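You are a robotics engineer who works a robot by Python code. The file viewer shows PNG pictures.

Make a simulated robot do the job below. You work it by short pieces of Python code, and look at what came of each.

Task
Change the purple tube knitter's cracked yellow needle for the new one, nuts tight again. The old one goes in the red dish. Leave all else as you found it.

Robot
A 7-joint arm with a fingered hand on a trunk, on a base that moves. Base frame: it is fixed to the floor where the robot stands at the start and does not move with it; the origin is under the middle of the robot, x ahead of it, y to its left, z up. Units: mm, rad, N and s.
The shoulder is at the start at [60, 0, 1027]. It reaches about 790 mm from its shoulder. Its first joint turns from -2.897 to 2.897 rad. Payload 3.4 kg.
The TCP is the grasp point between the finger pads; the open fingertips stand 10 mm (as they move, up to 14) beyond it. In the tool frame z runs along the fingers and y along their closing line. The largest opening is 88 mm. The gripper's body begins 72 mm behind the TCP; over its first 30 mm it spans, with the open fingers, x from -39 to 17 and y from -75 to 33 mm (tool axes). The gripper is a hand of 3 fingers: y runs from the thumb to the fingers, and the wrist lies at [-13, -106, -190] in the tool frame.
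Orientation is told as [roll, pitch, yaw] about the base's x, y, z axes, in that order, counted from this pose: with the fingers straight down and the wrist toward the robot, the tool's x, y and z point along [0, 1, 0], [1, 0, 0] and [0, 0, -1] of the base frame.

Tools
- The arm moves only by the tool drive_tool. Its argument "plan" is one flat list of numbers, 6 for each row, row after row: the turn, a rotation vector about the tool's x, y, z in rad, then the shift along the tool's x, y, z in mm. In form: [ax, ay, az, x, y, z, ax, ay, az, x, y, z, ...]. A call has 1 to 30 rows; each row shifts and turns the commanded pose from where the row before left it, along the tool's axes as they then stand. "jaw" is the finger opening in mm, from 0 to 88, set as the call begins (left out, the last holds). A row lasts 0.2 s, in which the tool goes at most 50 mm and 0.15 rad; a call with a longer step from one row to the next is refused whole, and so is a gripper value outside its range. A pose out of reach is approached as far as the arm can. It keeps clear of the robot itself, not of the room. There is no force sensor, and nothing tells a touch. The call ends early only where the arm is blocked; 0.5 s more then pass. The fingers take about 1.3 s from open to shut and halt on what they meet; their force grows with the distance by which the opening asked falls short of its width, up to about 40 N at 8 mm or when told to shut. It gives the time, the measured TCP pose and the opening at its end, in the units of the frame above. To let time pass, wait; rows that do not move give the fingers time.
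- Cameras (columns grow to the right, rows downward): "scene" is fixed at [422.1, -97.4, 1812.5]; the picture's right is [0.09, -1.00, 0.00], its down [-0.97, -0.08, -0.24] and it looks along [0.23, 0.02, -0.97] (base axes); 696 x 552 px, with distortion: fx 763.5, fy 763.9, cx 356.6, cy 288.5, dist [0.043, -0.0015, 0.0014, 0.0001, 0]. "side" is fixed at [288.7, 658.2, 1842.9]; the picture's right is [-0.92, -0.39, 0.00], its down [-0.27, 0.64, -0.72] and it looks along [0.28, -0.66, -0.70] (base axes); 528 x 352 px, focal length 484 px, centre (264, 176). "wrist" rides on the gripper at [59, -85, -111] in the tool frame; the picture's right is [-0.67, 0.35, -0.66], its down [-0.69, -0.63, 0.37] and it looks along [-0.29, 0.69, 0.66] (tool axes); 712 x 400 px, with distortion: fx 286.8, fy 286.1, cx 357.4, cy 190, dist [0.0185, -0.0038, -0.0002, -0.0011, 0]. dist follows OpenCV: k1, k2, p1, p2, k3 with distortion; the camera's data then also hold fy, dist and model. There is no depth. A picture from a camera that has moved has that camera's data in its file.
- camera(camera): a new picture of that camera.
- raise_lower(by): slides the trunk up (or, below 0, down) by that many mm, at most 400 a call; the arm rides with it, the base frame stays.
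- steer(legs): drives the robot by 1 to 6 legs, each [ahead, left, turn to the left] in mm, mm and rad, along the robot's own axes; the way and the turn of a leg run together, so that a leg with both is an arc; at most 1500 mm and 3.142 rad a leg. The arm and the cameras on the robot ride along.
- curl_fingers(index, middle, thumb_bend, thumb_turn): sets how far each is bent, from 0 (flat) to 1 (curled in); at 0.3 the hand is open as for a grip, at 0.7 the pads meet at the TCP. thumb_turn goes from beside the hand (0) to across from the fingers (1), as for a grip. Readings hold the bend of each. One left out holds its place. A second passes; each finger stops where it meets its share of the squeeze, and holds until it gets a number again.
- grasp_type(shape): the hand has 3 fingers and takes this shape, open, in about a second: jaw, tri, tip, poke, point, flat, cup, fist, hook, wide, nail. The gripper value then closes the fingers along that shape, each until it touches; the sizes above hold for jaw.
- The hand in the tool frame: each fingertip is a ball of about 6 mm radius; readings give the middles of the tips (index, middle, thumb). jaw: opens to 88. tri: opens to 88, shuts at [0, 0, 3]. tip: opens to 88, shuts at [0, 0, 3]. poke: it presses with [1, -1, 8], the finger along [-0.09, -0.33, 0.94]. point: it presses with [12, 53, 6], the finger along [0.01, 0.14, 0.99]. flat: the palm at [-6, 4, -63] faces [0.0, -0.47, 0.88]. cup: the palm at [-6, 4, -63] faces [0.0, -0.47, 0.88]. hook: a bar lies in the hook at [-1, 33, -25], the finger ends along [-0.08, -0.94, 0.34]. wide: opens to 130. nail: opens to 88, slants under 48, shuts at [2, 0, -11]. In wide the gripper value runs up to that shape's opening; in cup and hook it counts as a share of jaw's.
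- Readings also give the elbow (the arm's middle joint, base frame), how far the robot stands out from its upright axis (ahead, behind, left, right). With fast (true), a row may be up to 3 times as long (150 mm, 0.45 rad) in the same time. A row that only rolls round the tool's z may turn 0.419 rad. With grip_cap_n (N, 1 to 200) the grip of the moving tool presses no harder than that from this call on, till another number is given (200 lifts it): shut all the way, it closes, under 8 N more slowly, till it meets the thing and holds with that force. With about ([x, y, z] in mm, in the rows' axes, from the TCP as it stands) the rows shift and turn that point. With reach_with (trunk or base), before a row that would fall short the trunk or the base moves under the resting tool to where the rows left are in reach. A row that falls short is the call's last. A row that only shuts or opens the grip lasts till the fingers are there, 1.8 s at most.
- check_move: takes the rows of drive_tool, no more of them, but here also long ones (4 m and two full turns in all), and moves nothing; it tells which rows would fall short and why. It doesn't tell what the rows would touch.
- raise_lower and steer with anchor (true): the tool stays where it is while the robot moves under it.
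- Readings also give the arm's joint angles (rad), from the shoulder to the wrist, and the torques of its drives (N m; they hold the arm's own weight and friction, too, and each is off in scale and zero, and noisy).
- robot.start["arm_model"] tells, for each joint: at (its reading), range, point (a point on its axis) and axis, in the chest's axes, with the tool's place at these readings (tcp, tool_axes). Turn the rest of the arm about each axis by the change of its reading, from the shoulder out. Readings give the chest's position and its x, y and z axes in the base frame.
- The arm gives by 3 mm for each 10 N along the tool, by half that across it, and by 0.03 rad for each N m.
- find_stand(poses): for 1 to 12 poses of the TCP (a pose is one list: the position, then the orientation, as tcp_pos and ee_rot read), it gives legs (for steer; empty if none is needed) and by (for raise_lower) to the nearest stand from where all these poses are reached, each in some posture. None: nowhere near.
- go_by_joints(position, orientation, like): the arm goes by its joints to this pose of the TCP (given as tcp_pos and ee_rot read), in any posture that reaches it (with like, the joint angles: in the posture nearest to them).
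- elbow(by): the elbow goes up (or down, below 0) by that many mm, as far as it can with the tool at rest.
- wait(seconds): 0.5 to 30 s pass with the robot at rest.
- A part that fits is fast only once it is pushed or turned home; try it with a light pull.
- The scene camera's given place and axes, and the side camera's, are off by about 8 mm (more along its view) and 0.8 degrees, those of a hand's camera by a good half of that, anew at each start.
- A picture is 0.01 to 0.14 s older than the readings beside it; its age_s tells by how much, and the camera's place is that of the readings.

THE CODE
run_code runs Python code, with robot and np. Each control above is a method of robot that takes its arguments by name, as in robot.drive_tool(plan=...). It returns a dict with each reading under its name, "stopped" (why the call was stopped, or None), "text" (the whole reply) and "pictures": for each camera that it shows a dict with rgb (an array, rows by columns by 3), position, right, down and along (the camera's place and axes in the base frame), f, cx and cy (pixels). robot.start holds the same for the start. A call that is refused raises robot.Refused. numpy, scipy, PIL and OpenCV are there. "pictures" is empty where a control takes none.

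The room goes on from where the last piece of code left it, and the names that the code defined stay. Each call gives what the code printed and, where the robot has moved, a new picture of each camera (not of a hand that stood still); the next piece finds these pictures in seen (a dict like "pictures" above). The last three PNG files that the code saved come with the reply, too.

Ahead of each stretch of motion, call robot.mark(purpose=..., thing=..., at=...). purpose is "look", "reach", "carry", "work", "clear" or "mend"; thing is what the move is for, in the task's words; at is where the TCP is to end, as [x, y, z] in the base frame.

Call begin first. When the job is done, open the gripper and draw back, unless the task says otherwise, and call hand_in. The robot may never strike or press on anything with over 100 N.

Request:
begin()

```text
The code runs in /workdir/runs/start0.
t: 0.0
tcp_pos: [367.8, -142.7, 1148.6]
ee_rot: [0.002, -0.001, 0.0]
finger_gap: 87.5
shape: jaw
bend: [0.3, 0.3, 0.3, 0.97]
fingertips: [[5.0, 48.4, 1.7], [-9.1, 50.1, 3.4], [0.4, -49.7, 1.5]]
joint angles: [-0.325, -0.476, -0.665, 1.834, -0.073, 1.077, -0.363]
joint torques: [0.18, -0.44, 2.59, -6.87, 0.18, -0.37, 0.01]
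elbow: [-23.6, -50.5, 1270.9]
trunk travel left (down, up): [-500.0, 90.0]
robot x, y, heading: [0.3, 1.0, 0.006]
stands out: [431.0, 245.0, 240.0, 236.0]
chest position: [-1.3, 0.2, 1026.1]
chest axes: [[1.0, 0.0, 0.0008], [0.0, 1.0, -0.0003], [-0.0008, 0.0003, 1.0]]
at 0 s; pictures: scene, wrist, side
```

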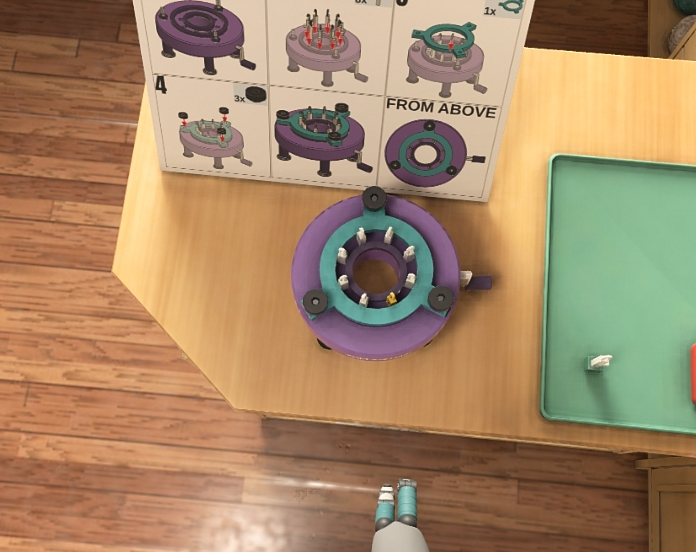

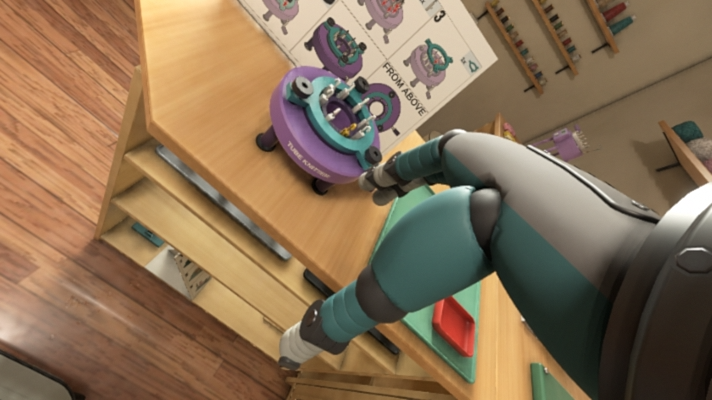

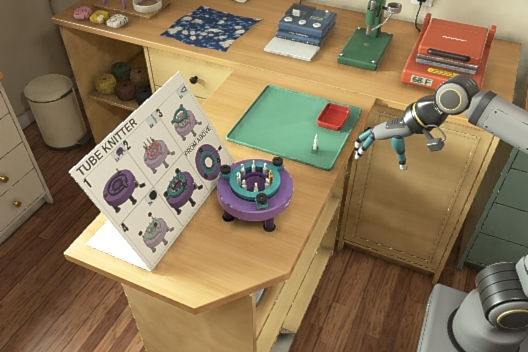

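```python
from PIL import Image
import cv2
print(robot.start.keys())
P=robot.start['pictures']
for k,v in P.items():
    print(k,{a:b for a,b in v.items() if a!='rgb'})
def crop(rgb,box,s,name):
    im=Image.fromarray(rgb).crop(box); im=im.resize((im.width*s,im.height*s),Image.LANCZOS); im.save(name)
crop(P['scene']['rgb'],(270,170,510,380),5,'a.png')
crop(P['scene']['rgb'],(130,0,540,210),3,'b.png')
crop(P['side']['rgb'],(60,60,370,280),4,'c.png')
print(robot.start['arm_model'])
```

```text
dict_keys(['stopped', 'text', 't', 'tcp_pos', 'ee_rot', 'finger_gap', 'shape', 'bend', 'fingertips', 'joint angles', 'joint torques', 'elbow', 'trunk travel left (down, up)', 'robot x, y, heading', 'stands out', 'chest position', 'chest axes', 'pictures', 'arm_model'])
scene {'position': array([ 422.1,  -97.4, 1812.5]), 'right': array([ 0.0865, -0.9962,  0.    ]), 'down': array([-0.9683, -0.0841, -0.2351]), 'along': array([ 0.2342,  0.0203, -0.972 ]), 'f': 763.5, 'cx': 356.6, 'cy': 288.5, 'fy': 763.9, 'dist': array([ 0.043 , -0.0015,  0.0014,  0.0001,  0.    ]), 'model': 'radial', 'age_s': 0.043}
wrist {'position': array([ 282.5,  -84.4, 1260.6]), 'right': array([ 0.3487, -0.6703,  0.6551]), 'down': array([-0.6295, -0.6853, -0.3661]), 'along': array([ 0.6943, -0.2847, -0.6609]), 'f': 286.8, 'cx': 357.4, 'cy': 190.0, 'fy': 286.1, 'dist': array([ 0.0185, -0.0038, -0.0002, -0.0011,  0.    ]), 'model': 'radial', 'age_s': 0.019}
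side {'position': array([ 288.7,  658.2, 1842.9]), 'right': array([-0.9195, -0.3931,  0.    ]), 'down': array([-0.2736,  0.64  , -0.7181]), 'along': array([ 0.2823, -0.6603, -0.696 ]), 'f': 483.6, 'cx': 264.0, 'cy': 176.0, 'age_s': 0.026}
{'at': [-0.32446, -0.47665, -0.66584, 1.83521, -0.07278, 1.07617, -0.3625], 'range': [[-2.86234, 2.86234], [-1.46608, 2.05949], [-2.56563, 2.56563], [0.03491, 2.56563], [-2.86234, 2.86234], [-2.00713, 2.00713], [-3.00197, 3.00197]], 'point': [[60.7, -0.2, -153.2], [60.8, -0.3, 0.3], [26.9, -11.7, 69.7], [-22.8, -50.8, 244.1], [64.3, -89.9, 288.1], [263.4, -155.8, 312.5], [305.5, -155.8, 256.6]], 'axis': [[-0.0008, 0.0003, -1.0], [-0.3187, 0.9478, 0.0005], [-0.4342, -0.1465, 0.8888], [0.2698, 0.9203, 0.2835], [0.9431, -0.312, 0.1153], [0.2832, 0.935, 0.2135], [0.6012, 0.0003, -0.7991]], 'slides': [False, False, False, False, False, False, False], 'tcp': [369.2, -143.1, 122.6], 'tool_axes': [[-0.0002, 1.0, 0.0003], [1.0, 0.0002, -0.0008], [-0.0008, 0.0003, -1.0]]}
at 0 s; pictures: a.png, b.png, c.png
```

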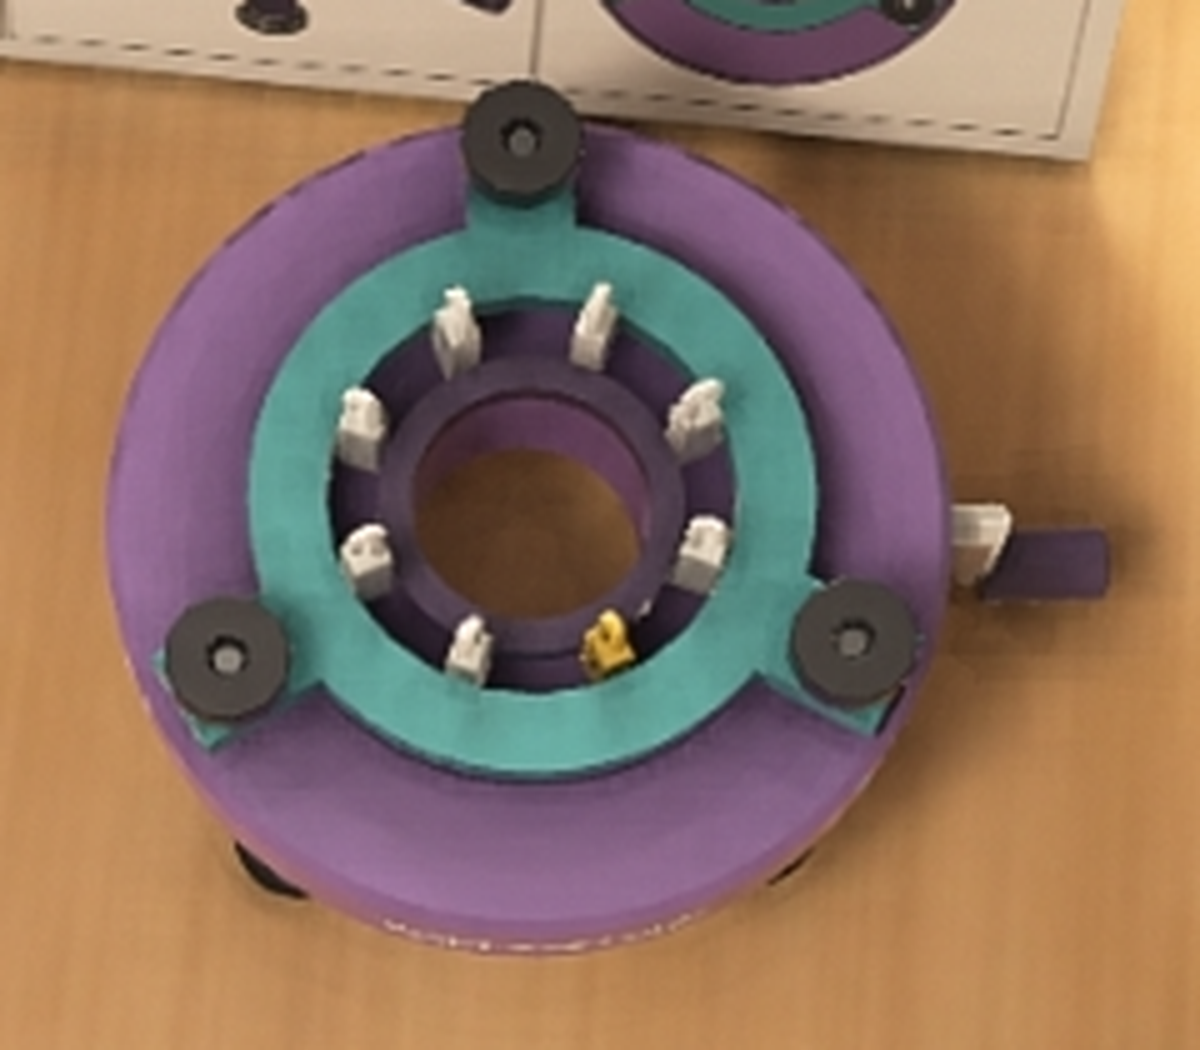

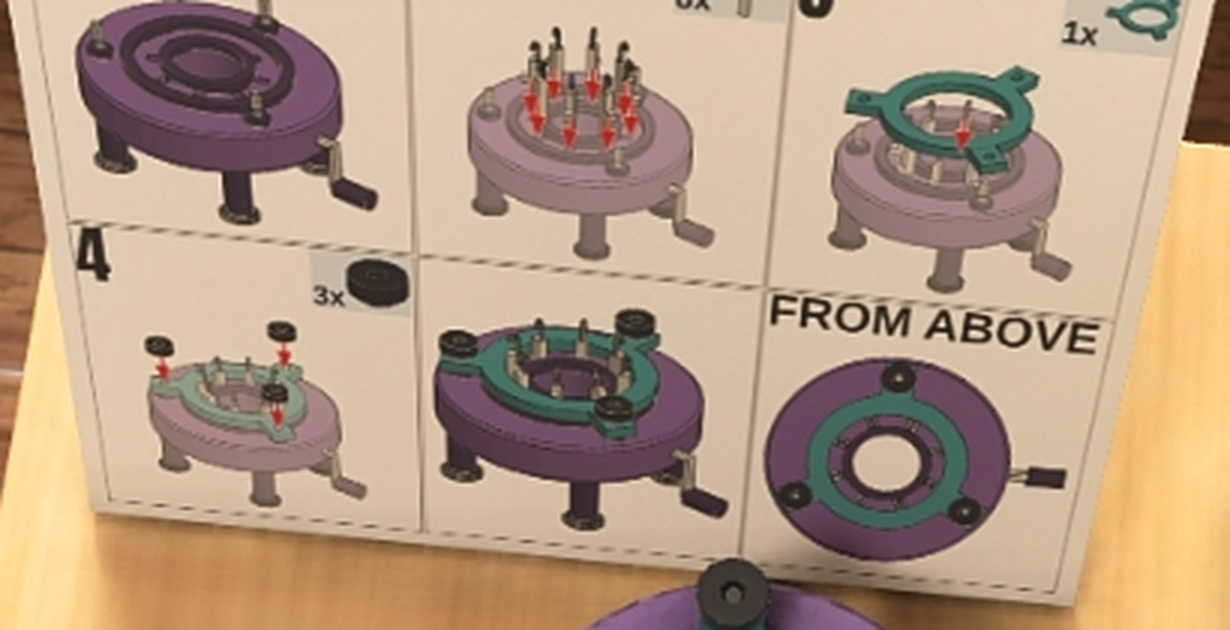

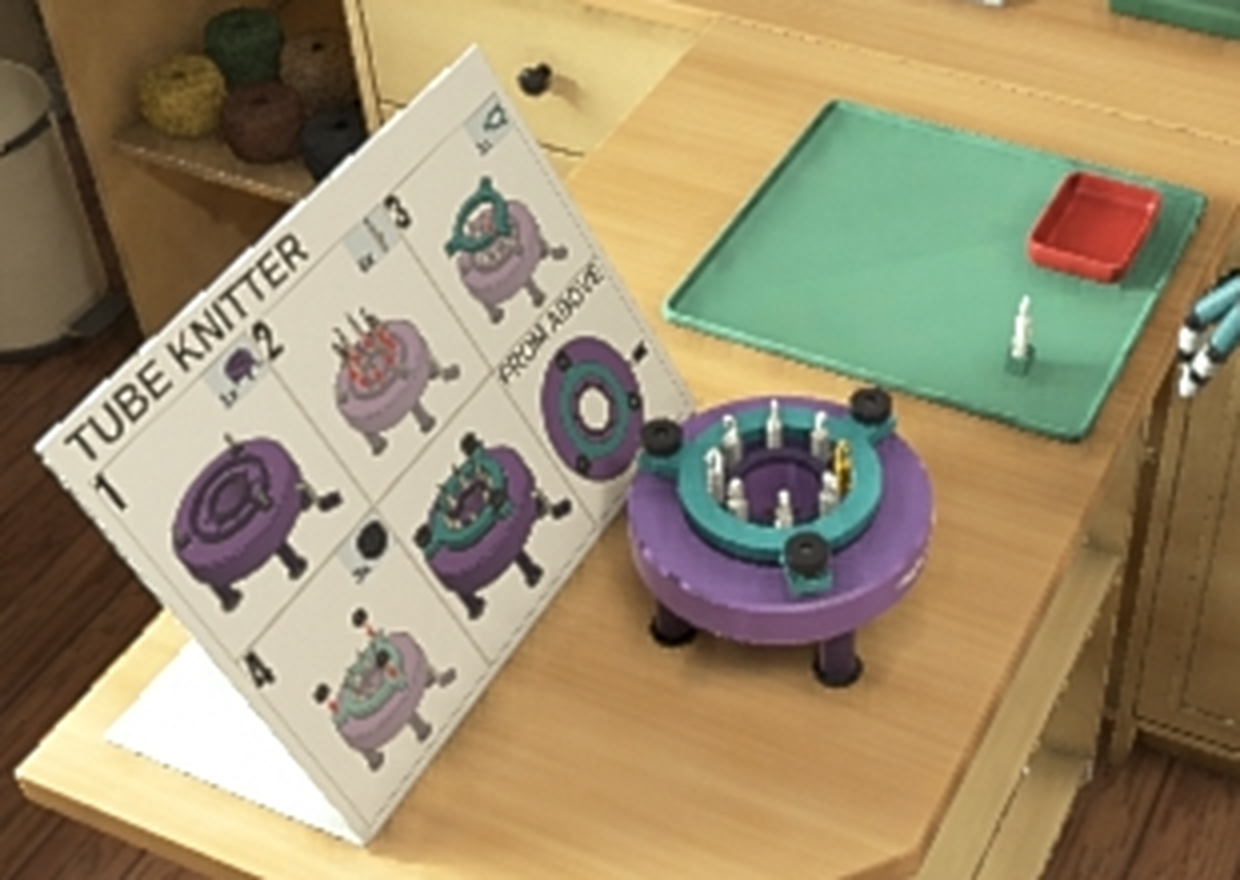

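```python
from scipy.spatial.transform import Rotation as Rot
from scipy.optimize import least_squares
np.set_printoptions(precision=3,suppress=True)
def Kof(c):
    return np.array([[c['f'],0,c['cx']],[0,c.get('fy',c['f']),c['cy']],[0,0,1.]]), np.array(c.get('dist',np.zeros(5)),float)
def Rof(c):
    M=np.array([c['right'],c['down'],c['along']],float); u,s,vt=np.linalg.svd(M); return u@vt
def ray(c,uv):
    K,d=Kof(c); p=cv2.undistortPoints(np.array([[uv]],float),K,d)[0,0]
    v=Rof(c).T@np.array([p[0],p[1],1]); return np.array(c['position'],float),v/np.linalg.norm(v)
def proj(c,X):
    K,d=Kof(c); X=np.atleast_2d(np.array(X,float)); Y=(X-c['position'])@Rof(c).T
    return cv2.projectPoints(Y,np.zeros(3),np.zeros(3),K,d)[0][:,0,:]
def onz(c,uv,z):
    o,v=ray(c,uv); return o+v*(z-o[2])/v[2]
def tri(obs):
    A=np.zeros((3,3));b=np.zeros(3)
    for c,uv in obs:
        o,v=ray(c,uv);M=np.eye(3)-np.outer(v,v);A+=M;b+=M@o
    X=np.linalg.solve(A,b)
    return X,[np.round(proj(c,X)[0]-uv,1) for c,uv in obs]
def zoom(rgb,box,s,name,grid=10,pts=None):
    from PIL import ImageDraw
    im=Image.fromarray(rgb).crop(box); im=im.resize((im.width*s,im.height*s),Image.BICUBIC)
    d=ImageDraw.Draw(im)
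    if grid:
        for x in range((box[0]//grid+1)*grid,box[2],grid):
            X=(x-box[0]+.5)*s; d.line([(X,0),(X,8)],fill=(255,255,0)); d.text((X+2,8),str(x),fill=(255,255,0))
        for y in range((box[1]//grid+1)*grid,box[3],grid):
            Y=(y-box[1]+.5)*s; d.line([(0,Y),(8,Y)],fill=(255,255,0)); d.text((10,Y-5),str(y),fill=(255,255,0))
    if pts is not None:
        for p in pts:
            X=(p[0]-box[0]+.5)*s;Y=(p[1]-box[1]+.5)*s
            d.ellipse([X-1.5,Y-1.5,X+1.5,Y+1.5],fill=(255,0,0))
    if name: im.save(name)
    return im
zoom(P['wrist']['rgb'],(245,55,405,205),7,'a.png')
zoom(P['side']['rgb'],(205,145,305,240),11,'b.png')
zoom(P['scene']['rgb'],(570,335,630,390),16,'c.png')
```

```text
at 0 s; pictures: a.png, b.png, c.png
```

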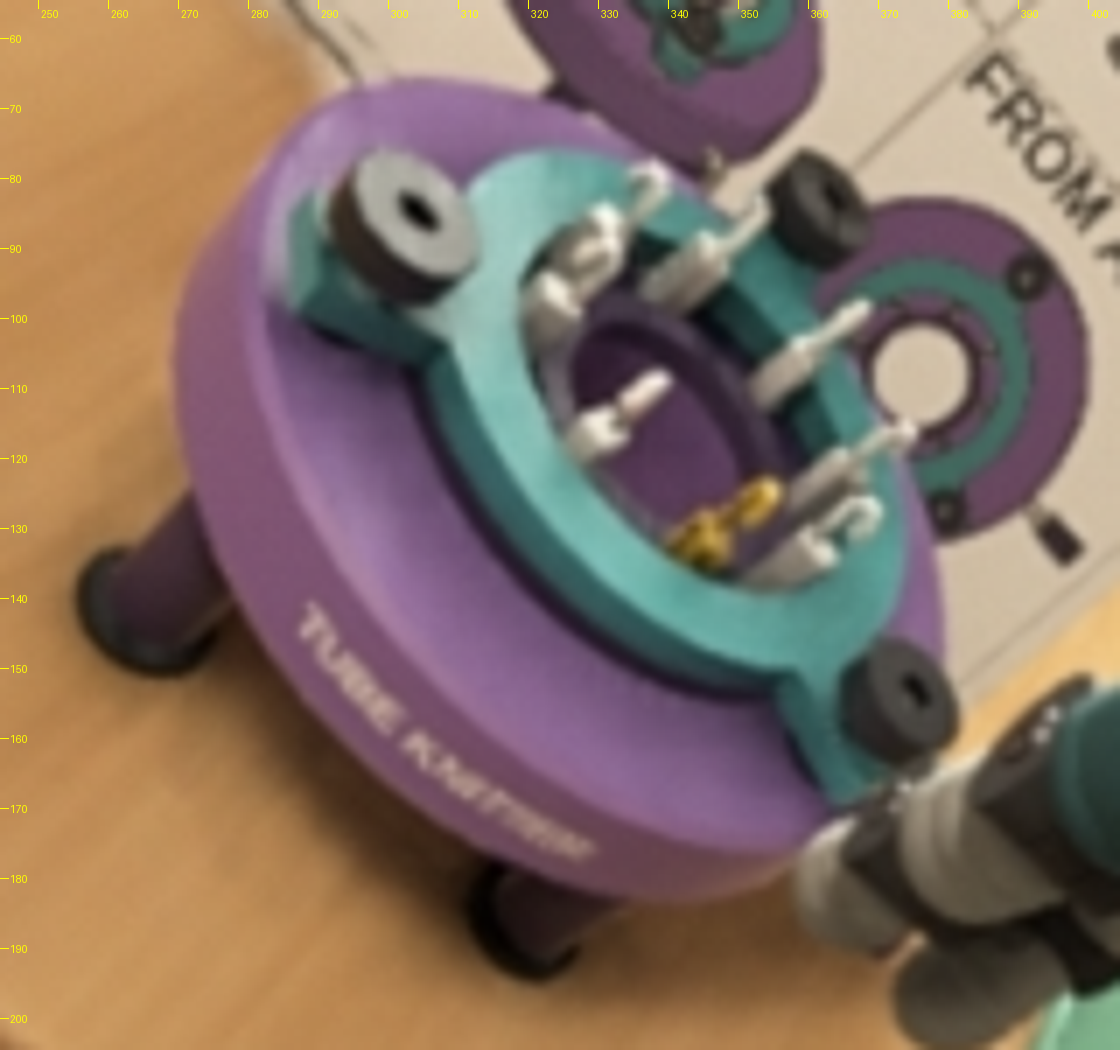

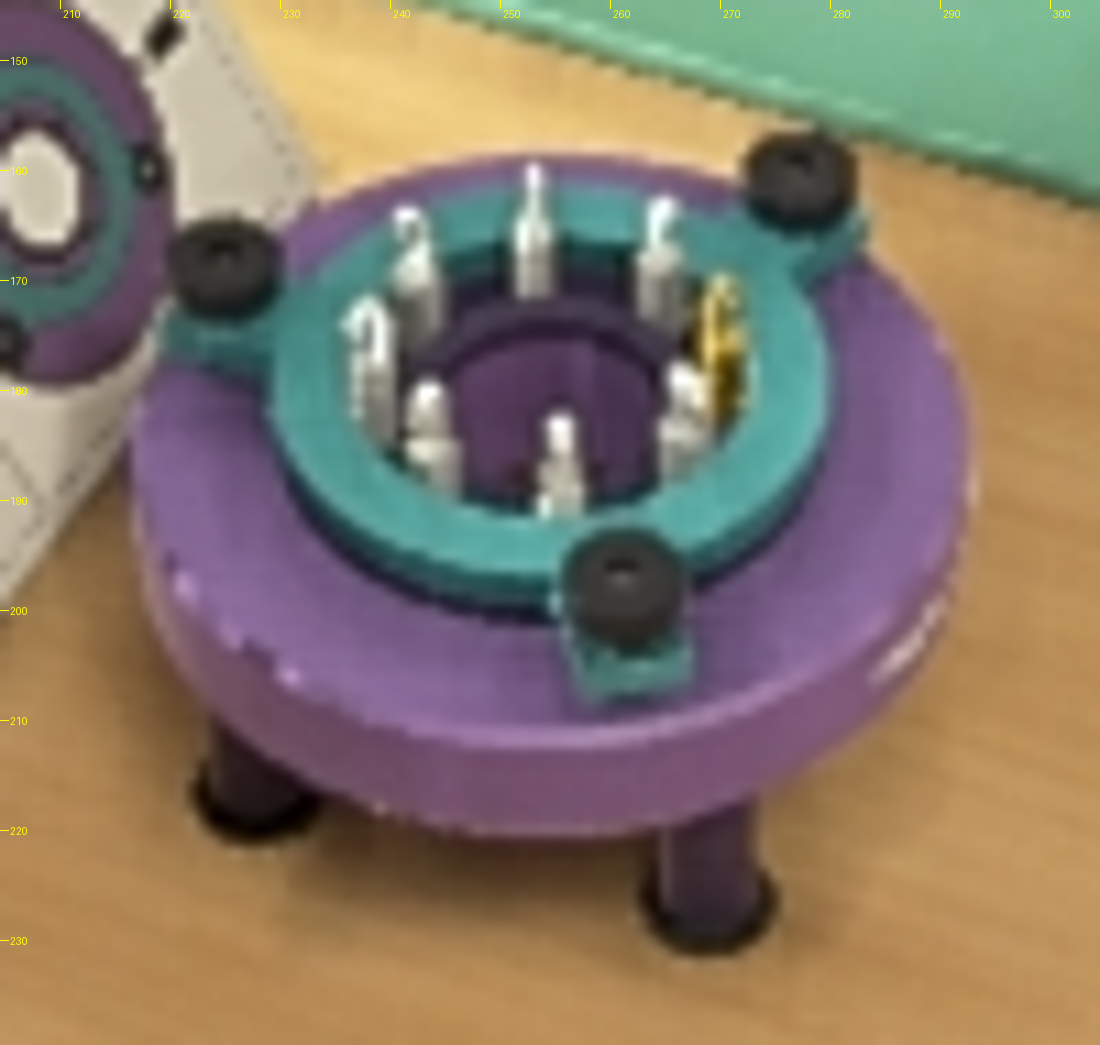

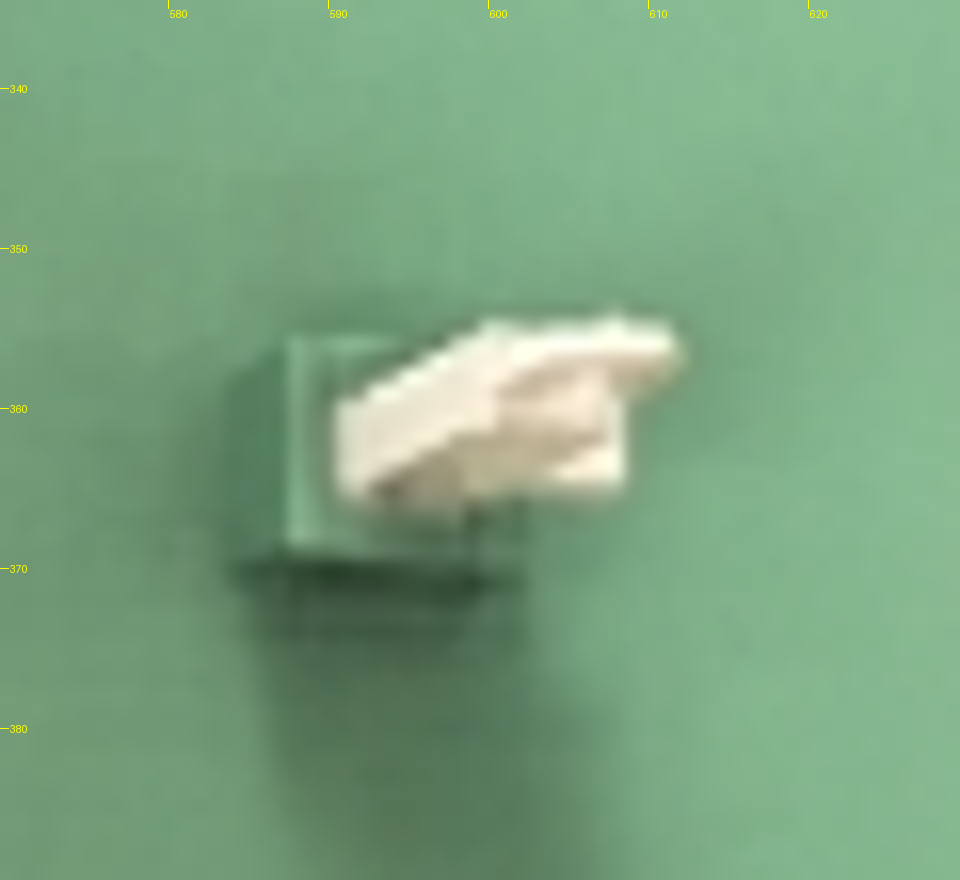

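```python
S0,D0,W0=P['scene'],P['side'],P['wrist']
obs0={'A':[(373.7,197.5),(224.95,168.0),(363.4,82.8)],'B':[(314.9,301.3),(261.0,196.5),(304.1,84.6)],'C':[(440.1,297.5),(277.2,160),(375.1,153.1)]}
for k,o in obs0.items():
    print(k,tri(list(zip([S0,D0,W0],o))), tri([(S0,o[0]),(W0,o[2])]), tri([(S0,o[0]),(D0,o[1])]))
zoom(D0['rgb'],(290,95,370,170),12,'a.png')
zoom(S0['rgb'],(320,215,435,320),10,'b.png')
zoom(W0['rgb'],(360,180,520,400),5,'c.png')
```

```text
A (array([ 714.64 ,  -98.204, 1028.712]), [array([ 6.9, -0. ]), array([0.6, 1.5]), array([-1. , -4.3])]) (array([ 714.563,  -97.394, 1025.694]), [array([6.1, 0.9]), array([-2.6, -3.5])]) (array([ 710.564,  -90.655, 1041.109]), [array([-0.1, -1.1]), array([0.4, 0.2])])
B (array([ 594.969,  -45.664, 1028.646]), [array([ 6.9, -0.9]), array([0.9, 1.3]), array([-2. , -5.2])]) (array([ 594.231,  -44.915, 1026.177]), [array([6.2, 0.3]), array([-3.8, -4.2])]) (array([ 592.591,  -39.058, 1039.764]), [array([-0.1, -1.5]), array([0.7, 0.2])])
C (array([ 607.94 , -175.598, 1029.997]), [array([6. , 1.1]), array([0.5, 1.1]), array([-1. , -4.1])]) (array([ 607.534, -175.193, 1027.809]), [array([5.3, 1.9]), array([-2.3, -3.5])]) (array([ 606.379, -168.331, 1040.17 ]), [array([-0. , -0.2]), array([0.1, 0. ])])
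at 0 s; pictures: a.png, b.png, c.png
```

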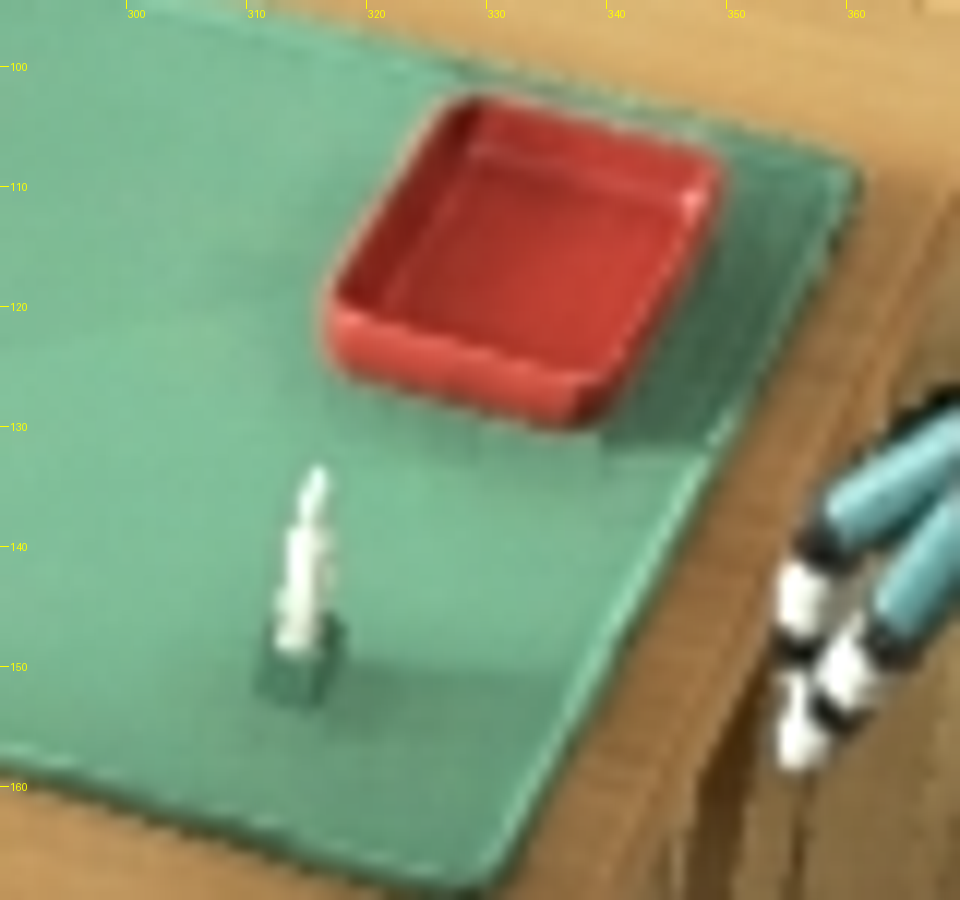

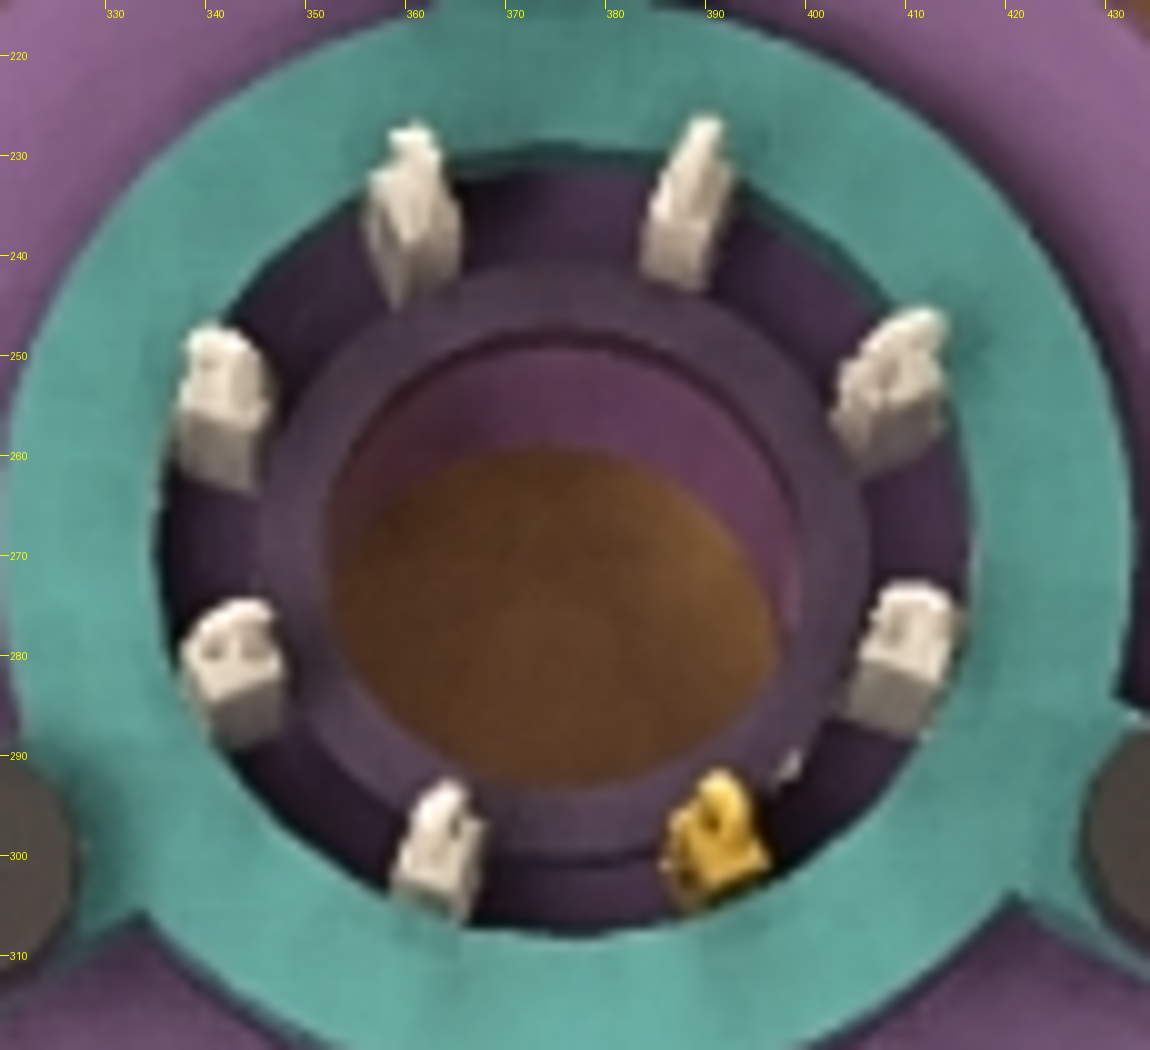

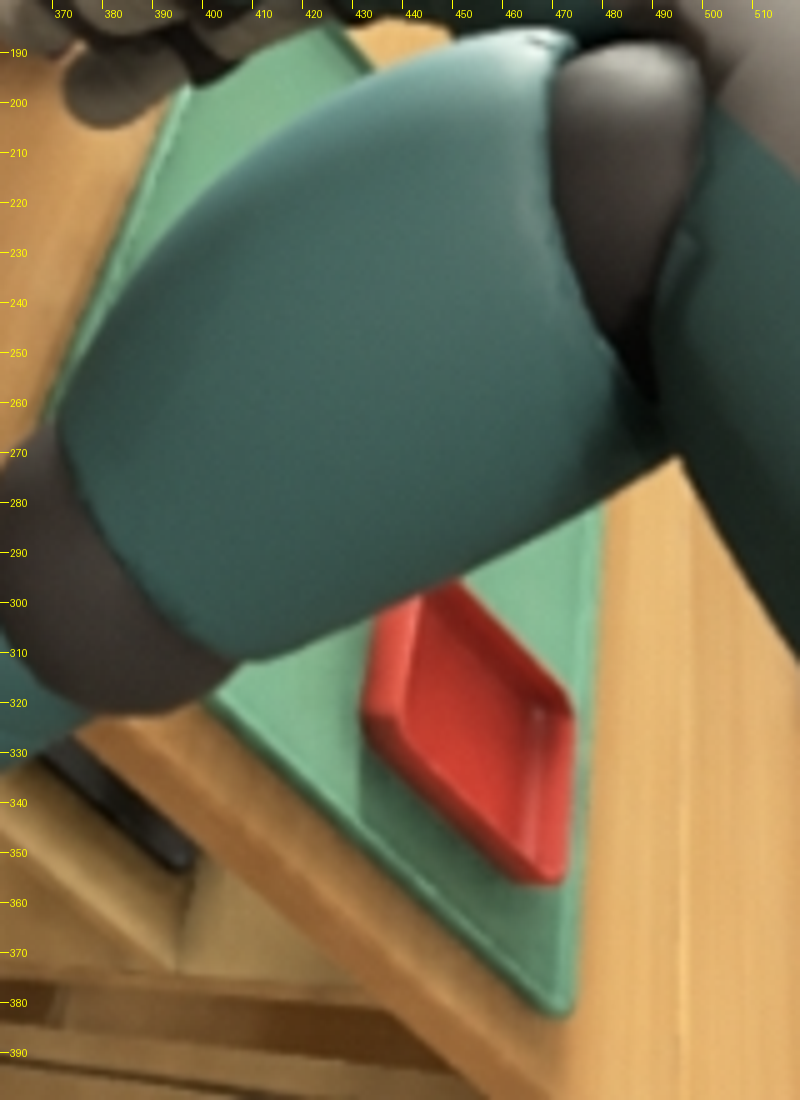

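```python
tips=np.array(robot.start['fingertips'])
R0=np.array([[0,1,0],[1,0,0],[0,0,-1.]]).T
def Rtool(rpy): return Rot.from_euler('xyz',rpy).as_matrix()@R0
def tipsW(r): return np.array(r['tcp_pos'])+np.array(r['fingertips'])@Rtool(r['ee_rot']).T
tw=tipsW(robot.start);print(tw)
for c in (S0,D0,W0): print(proj(c,tw))
zoom(S0['rgb'],(360,465,440,552),12,'a.png',pts=proj(S0,tw))
zoom(D0['rgb'],(340,110,430,185),12,'b.png',pts=proj(D0,tw))
zoom(W0['rgb'],(260,140,420,400),5,'c.png',pts=proj(W0,tw))
```

```text
[[ 416.202 -137.697 1146.958]
 [ 417.903 -151.793 1145.232]
 [ 318.102 -142.297 1147.051]]
[[403.704 485.481]
 [420.403 484.895]
 [400.88  612.221]]
[[354.461 155.431]
 [355.34  151.871]
 [400.227 166.218]]
[[369.774 180.568]
 [382.847 194.808]
 [299.857 335.564]]
at 0 s; pictures: a.png, b.png, c.png
```

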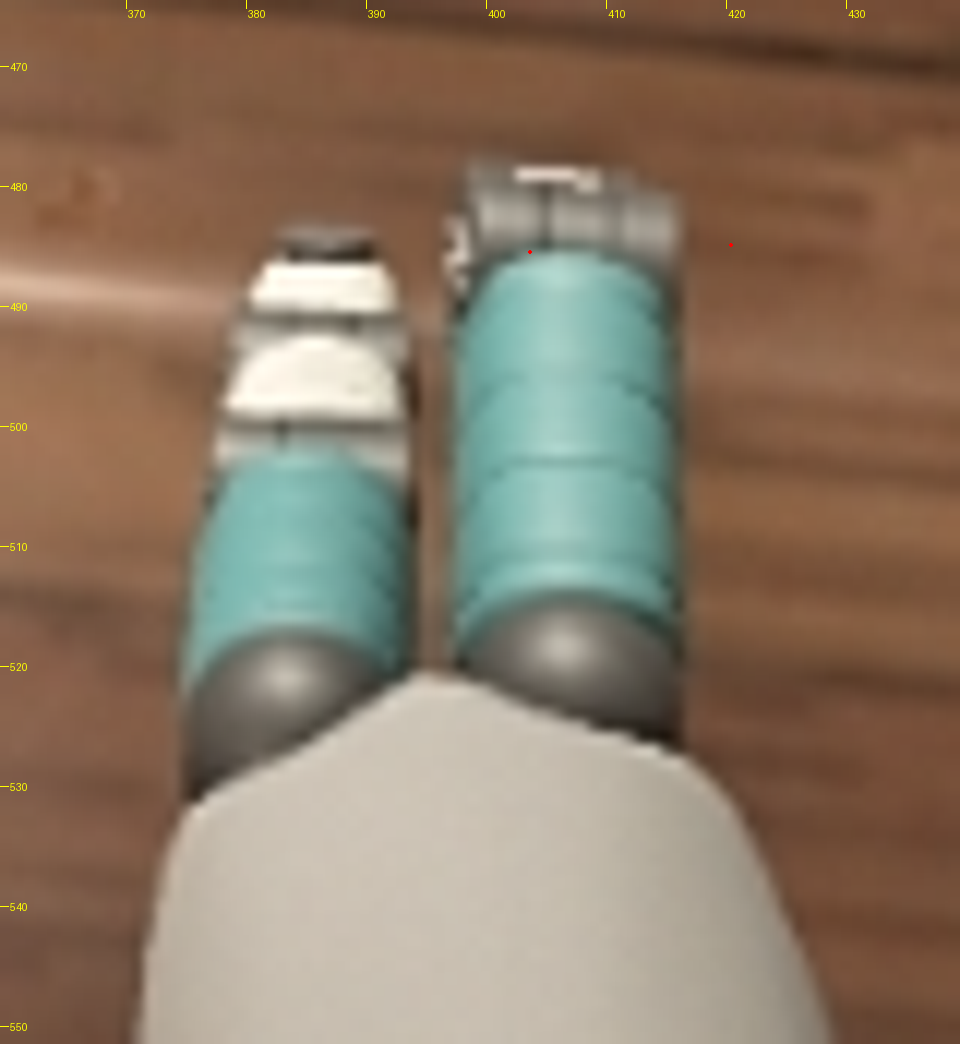

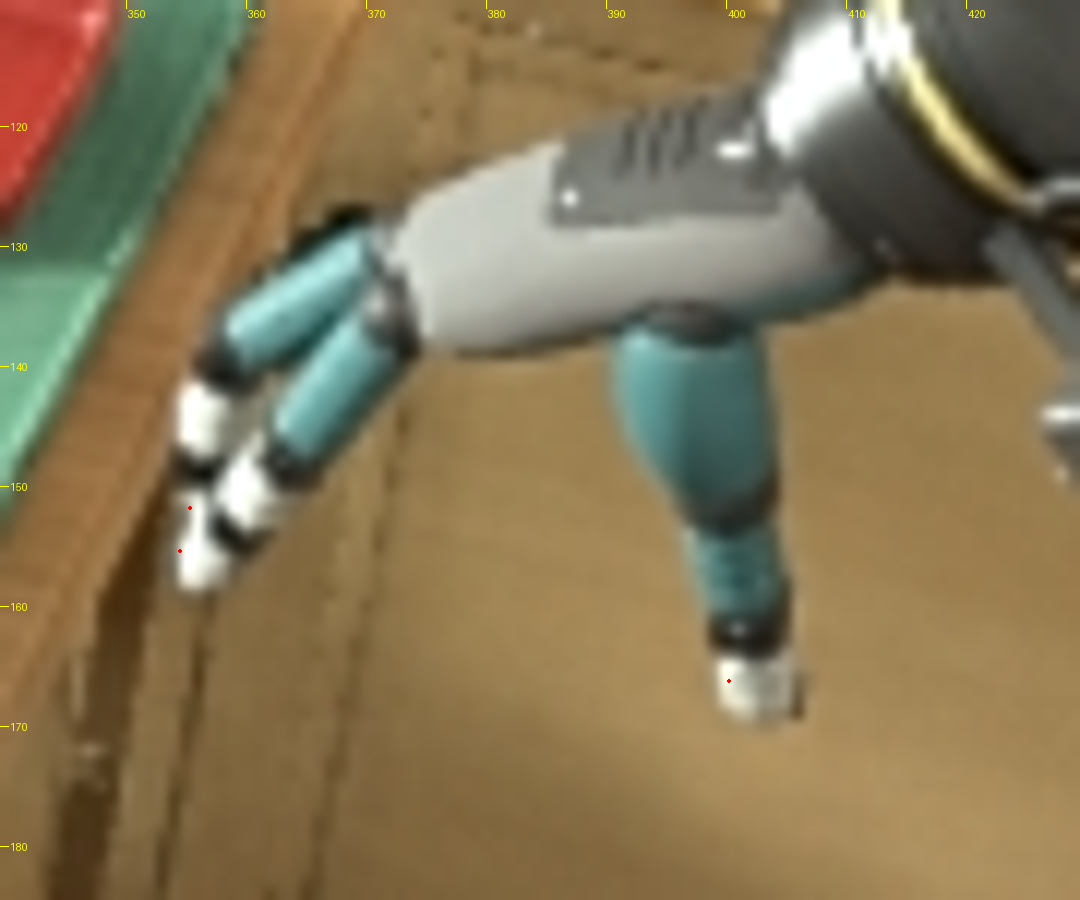

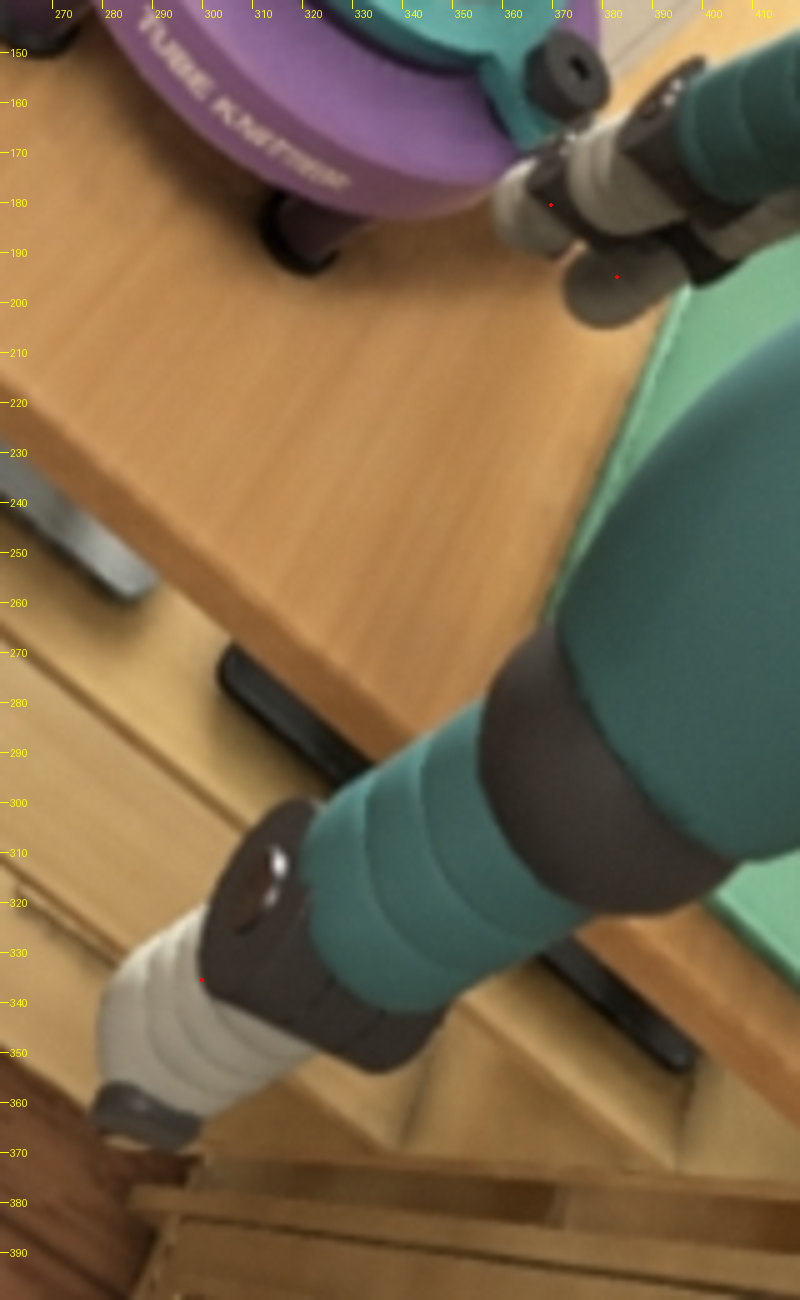

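```python
def sheet(items,name,cols=4,r=20,s=7):
    ims=[]
    for c,(u,v) in items:
        u,v=int(round(u)),int(round(v))
        ims.append(zoom(c['rgb'],(u-r,v-r,u+r,v+r),s,None))
    w=2*r*s; rows=(len(ims)+cols-1)//cols
    out=Image.new('RGB',(cols*(w+4),rows*(w+4)))
    for i,im in enumerate(ims): out.paste(im,((i%cols)*(w+4),(i//cols)*(w+4)))
    out.save(name)
sheet([(S0,(162,170)),(S0,(488,201)),(S0,(112,270)),(S0,(236,408)),(S0,(548,158)),(S0,(545,415)),(S0,(385,92)),(S0,(272,85)),
(D0,(151,271)),(D0,(232,165)),(D0,(196,308)),(D0,(290,274)),(D0,(228,138)),(D0,(330,168)),(D0,(178,72)),(D0,(69,171))],'a.png')
sheet([(W0,(147,125)),(W0,(497,58)),(W0,(385,152)),(W0,(472,380)),(W0,(425,187)),(W0,(385,77)),(D0,(360,109)),(D0,(268,86))],'b.png')
zoom(S0['rgb'],(0,0,696,552),2,'c.png',grid=50)
```

```text
at 0 s; pictures: a.png, b.png, c.png
```

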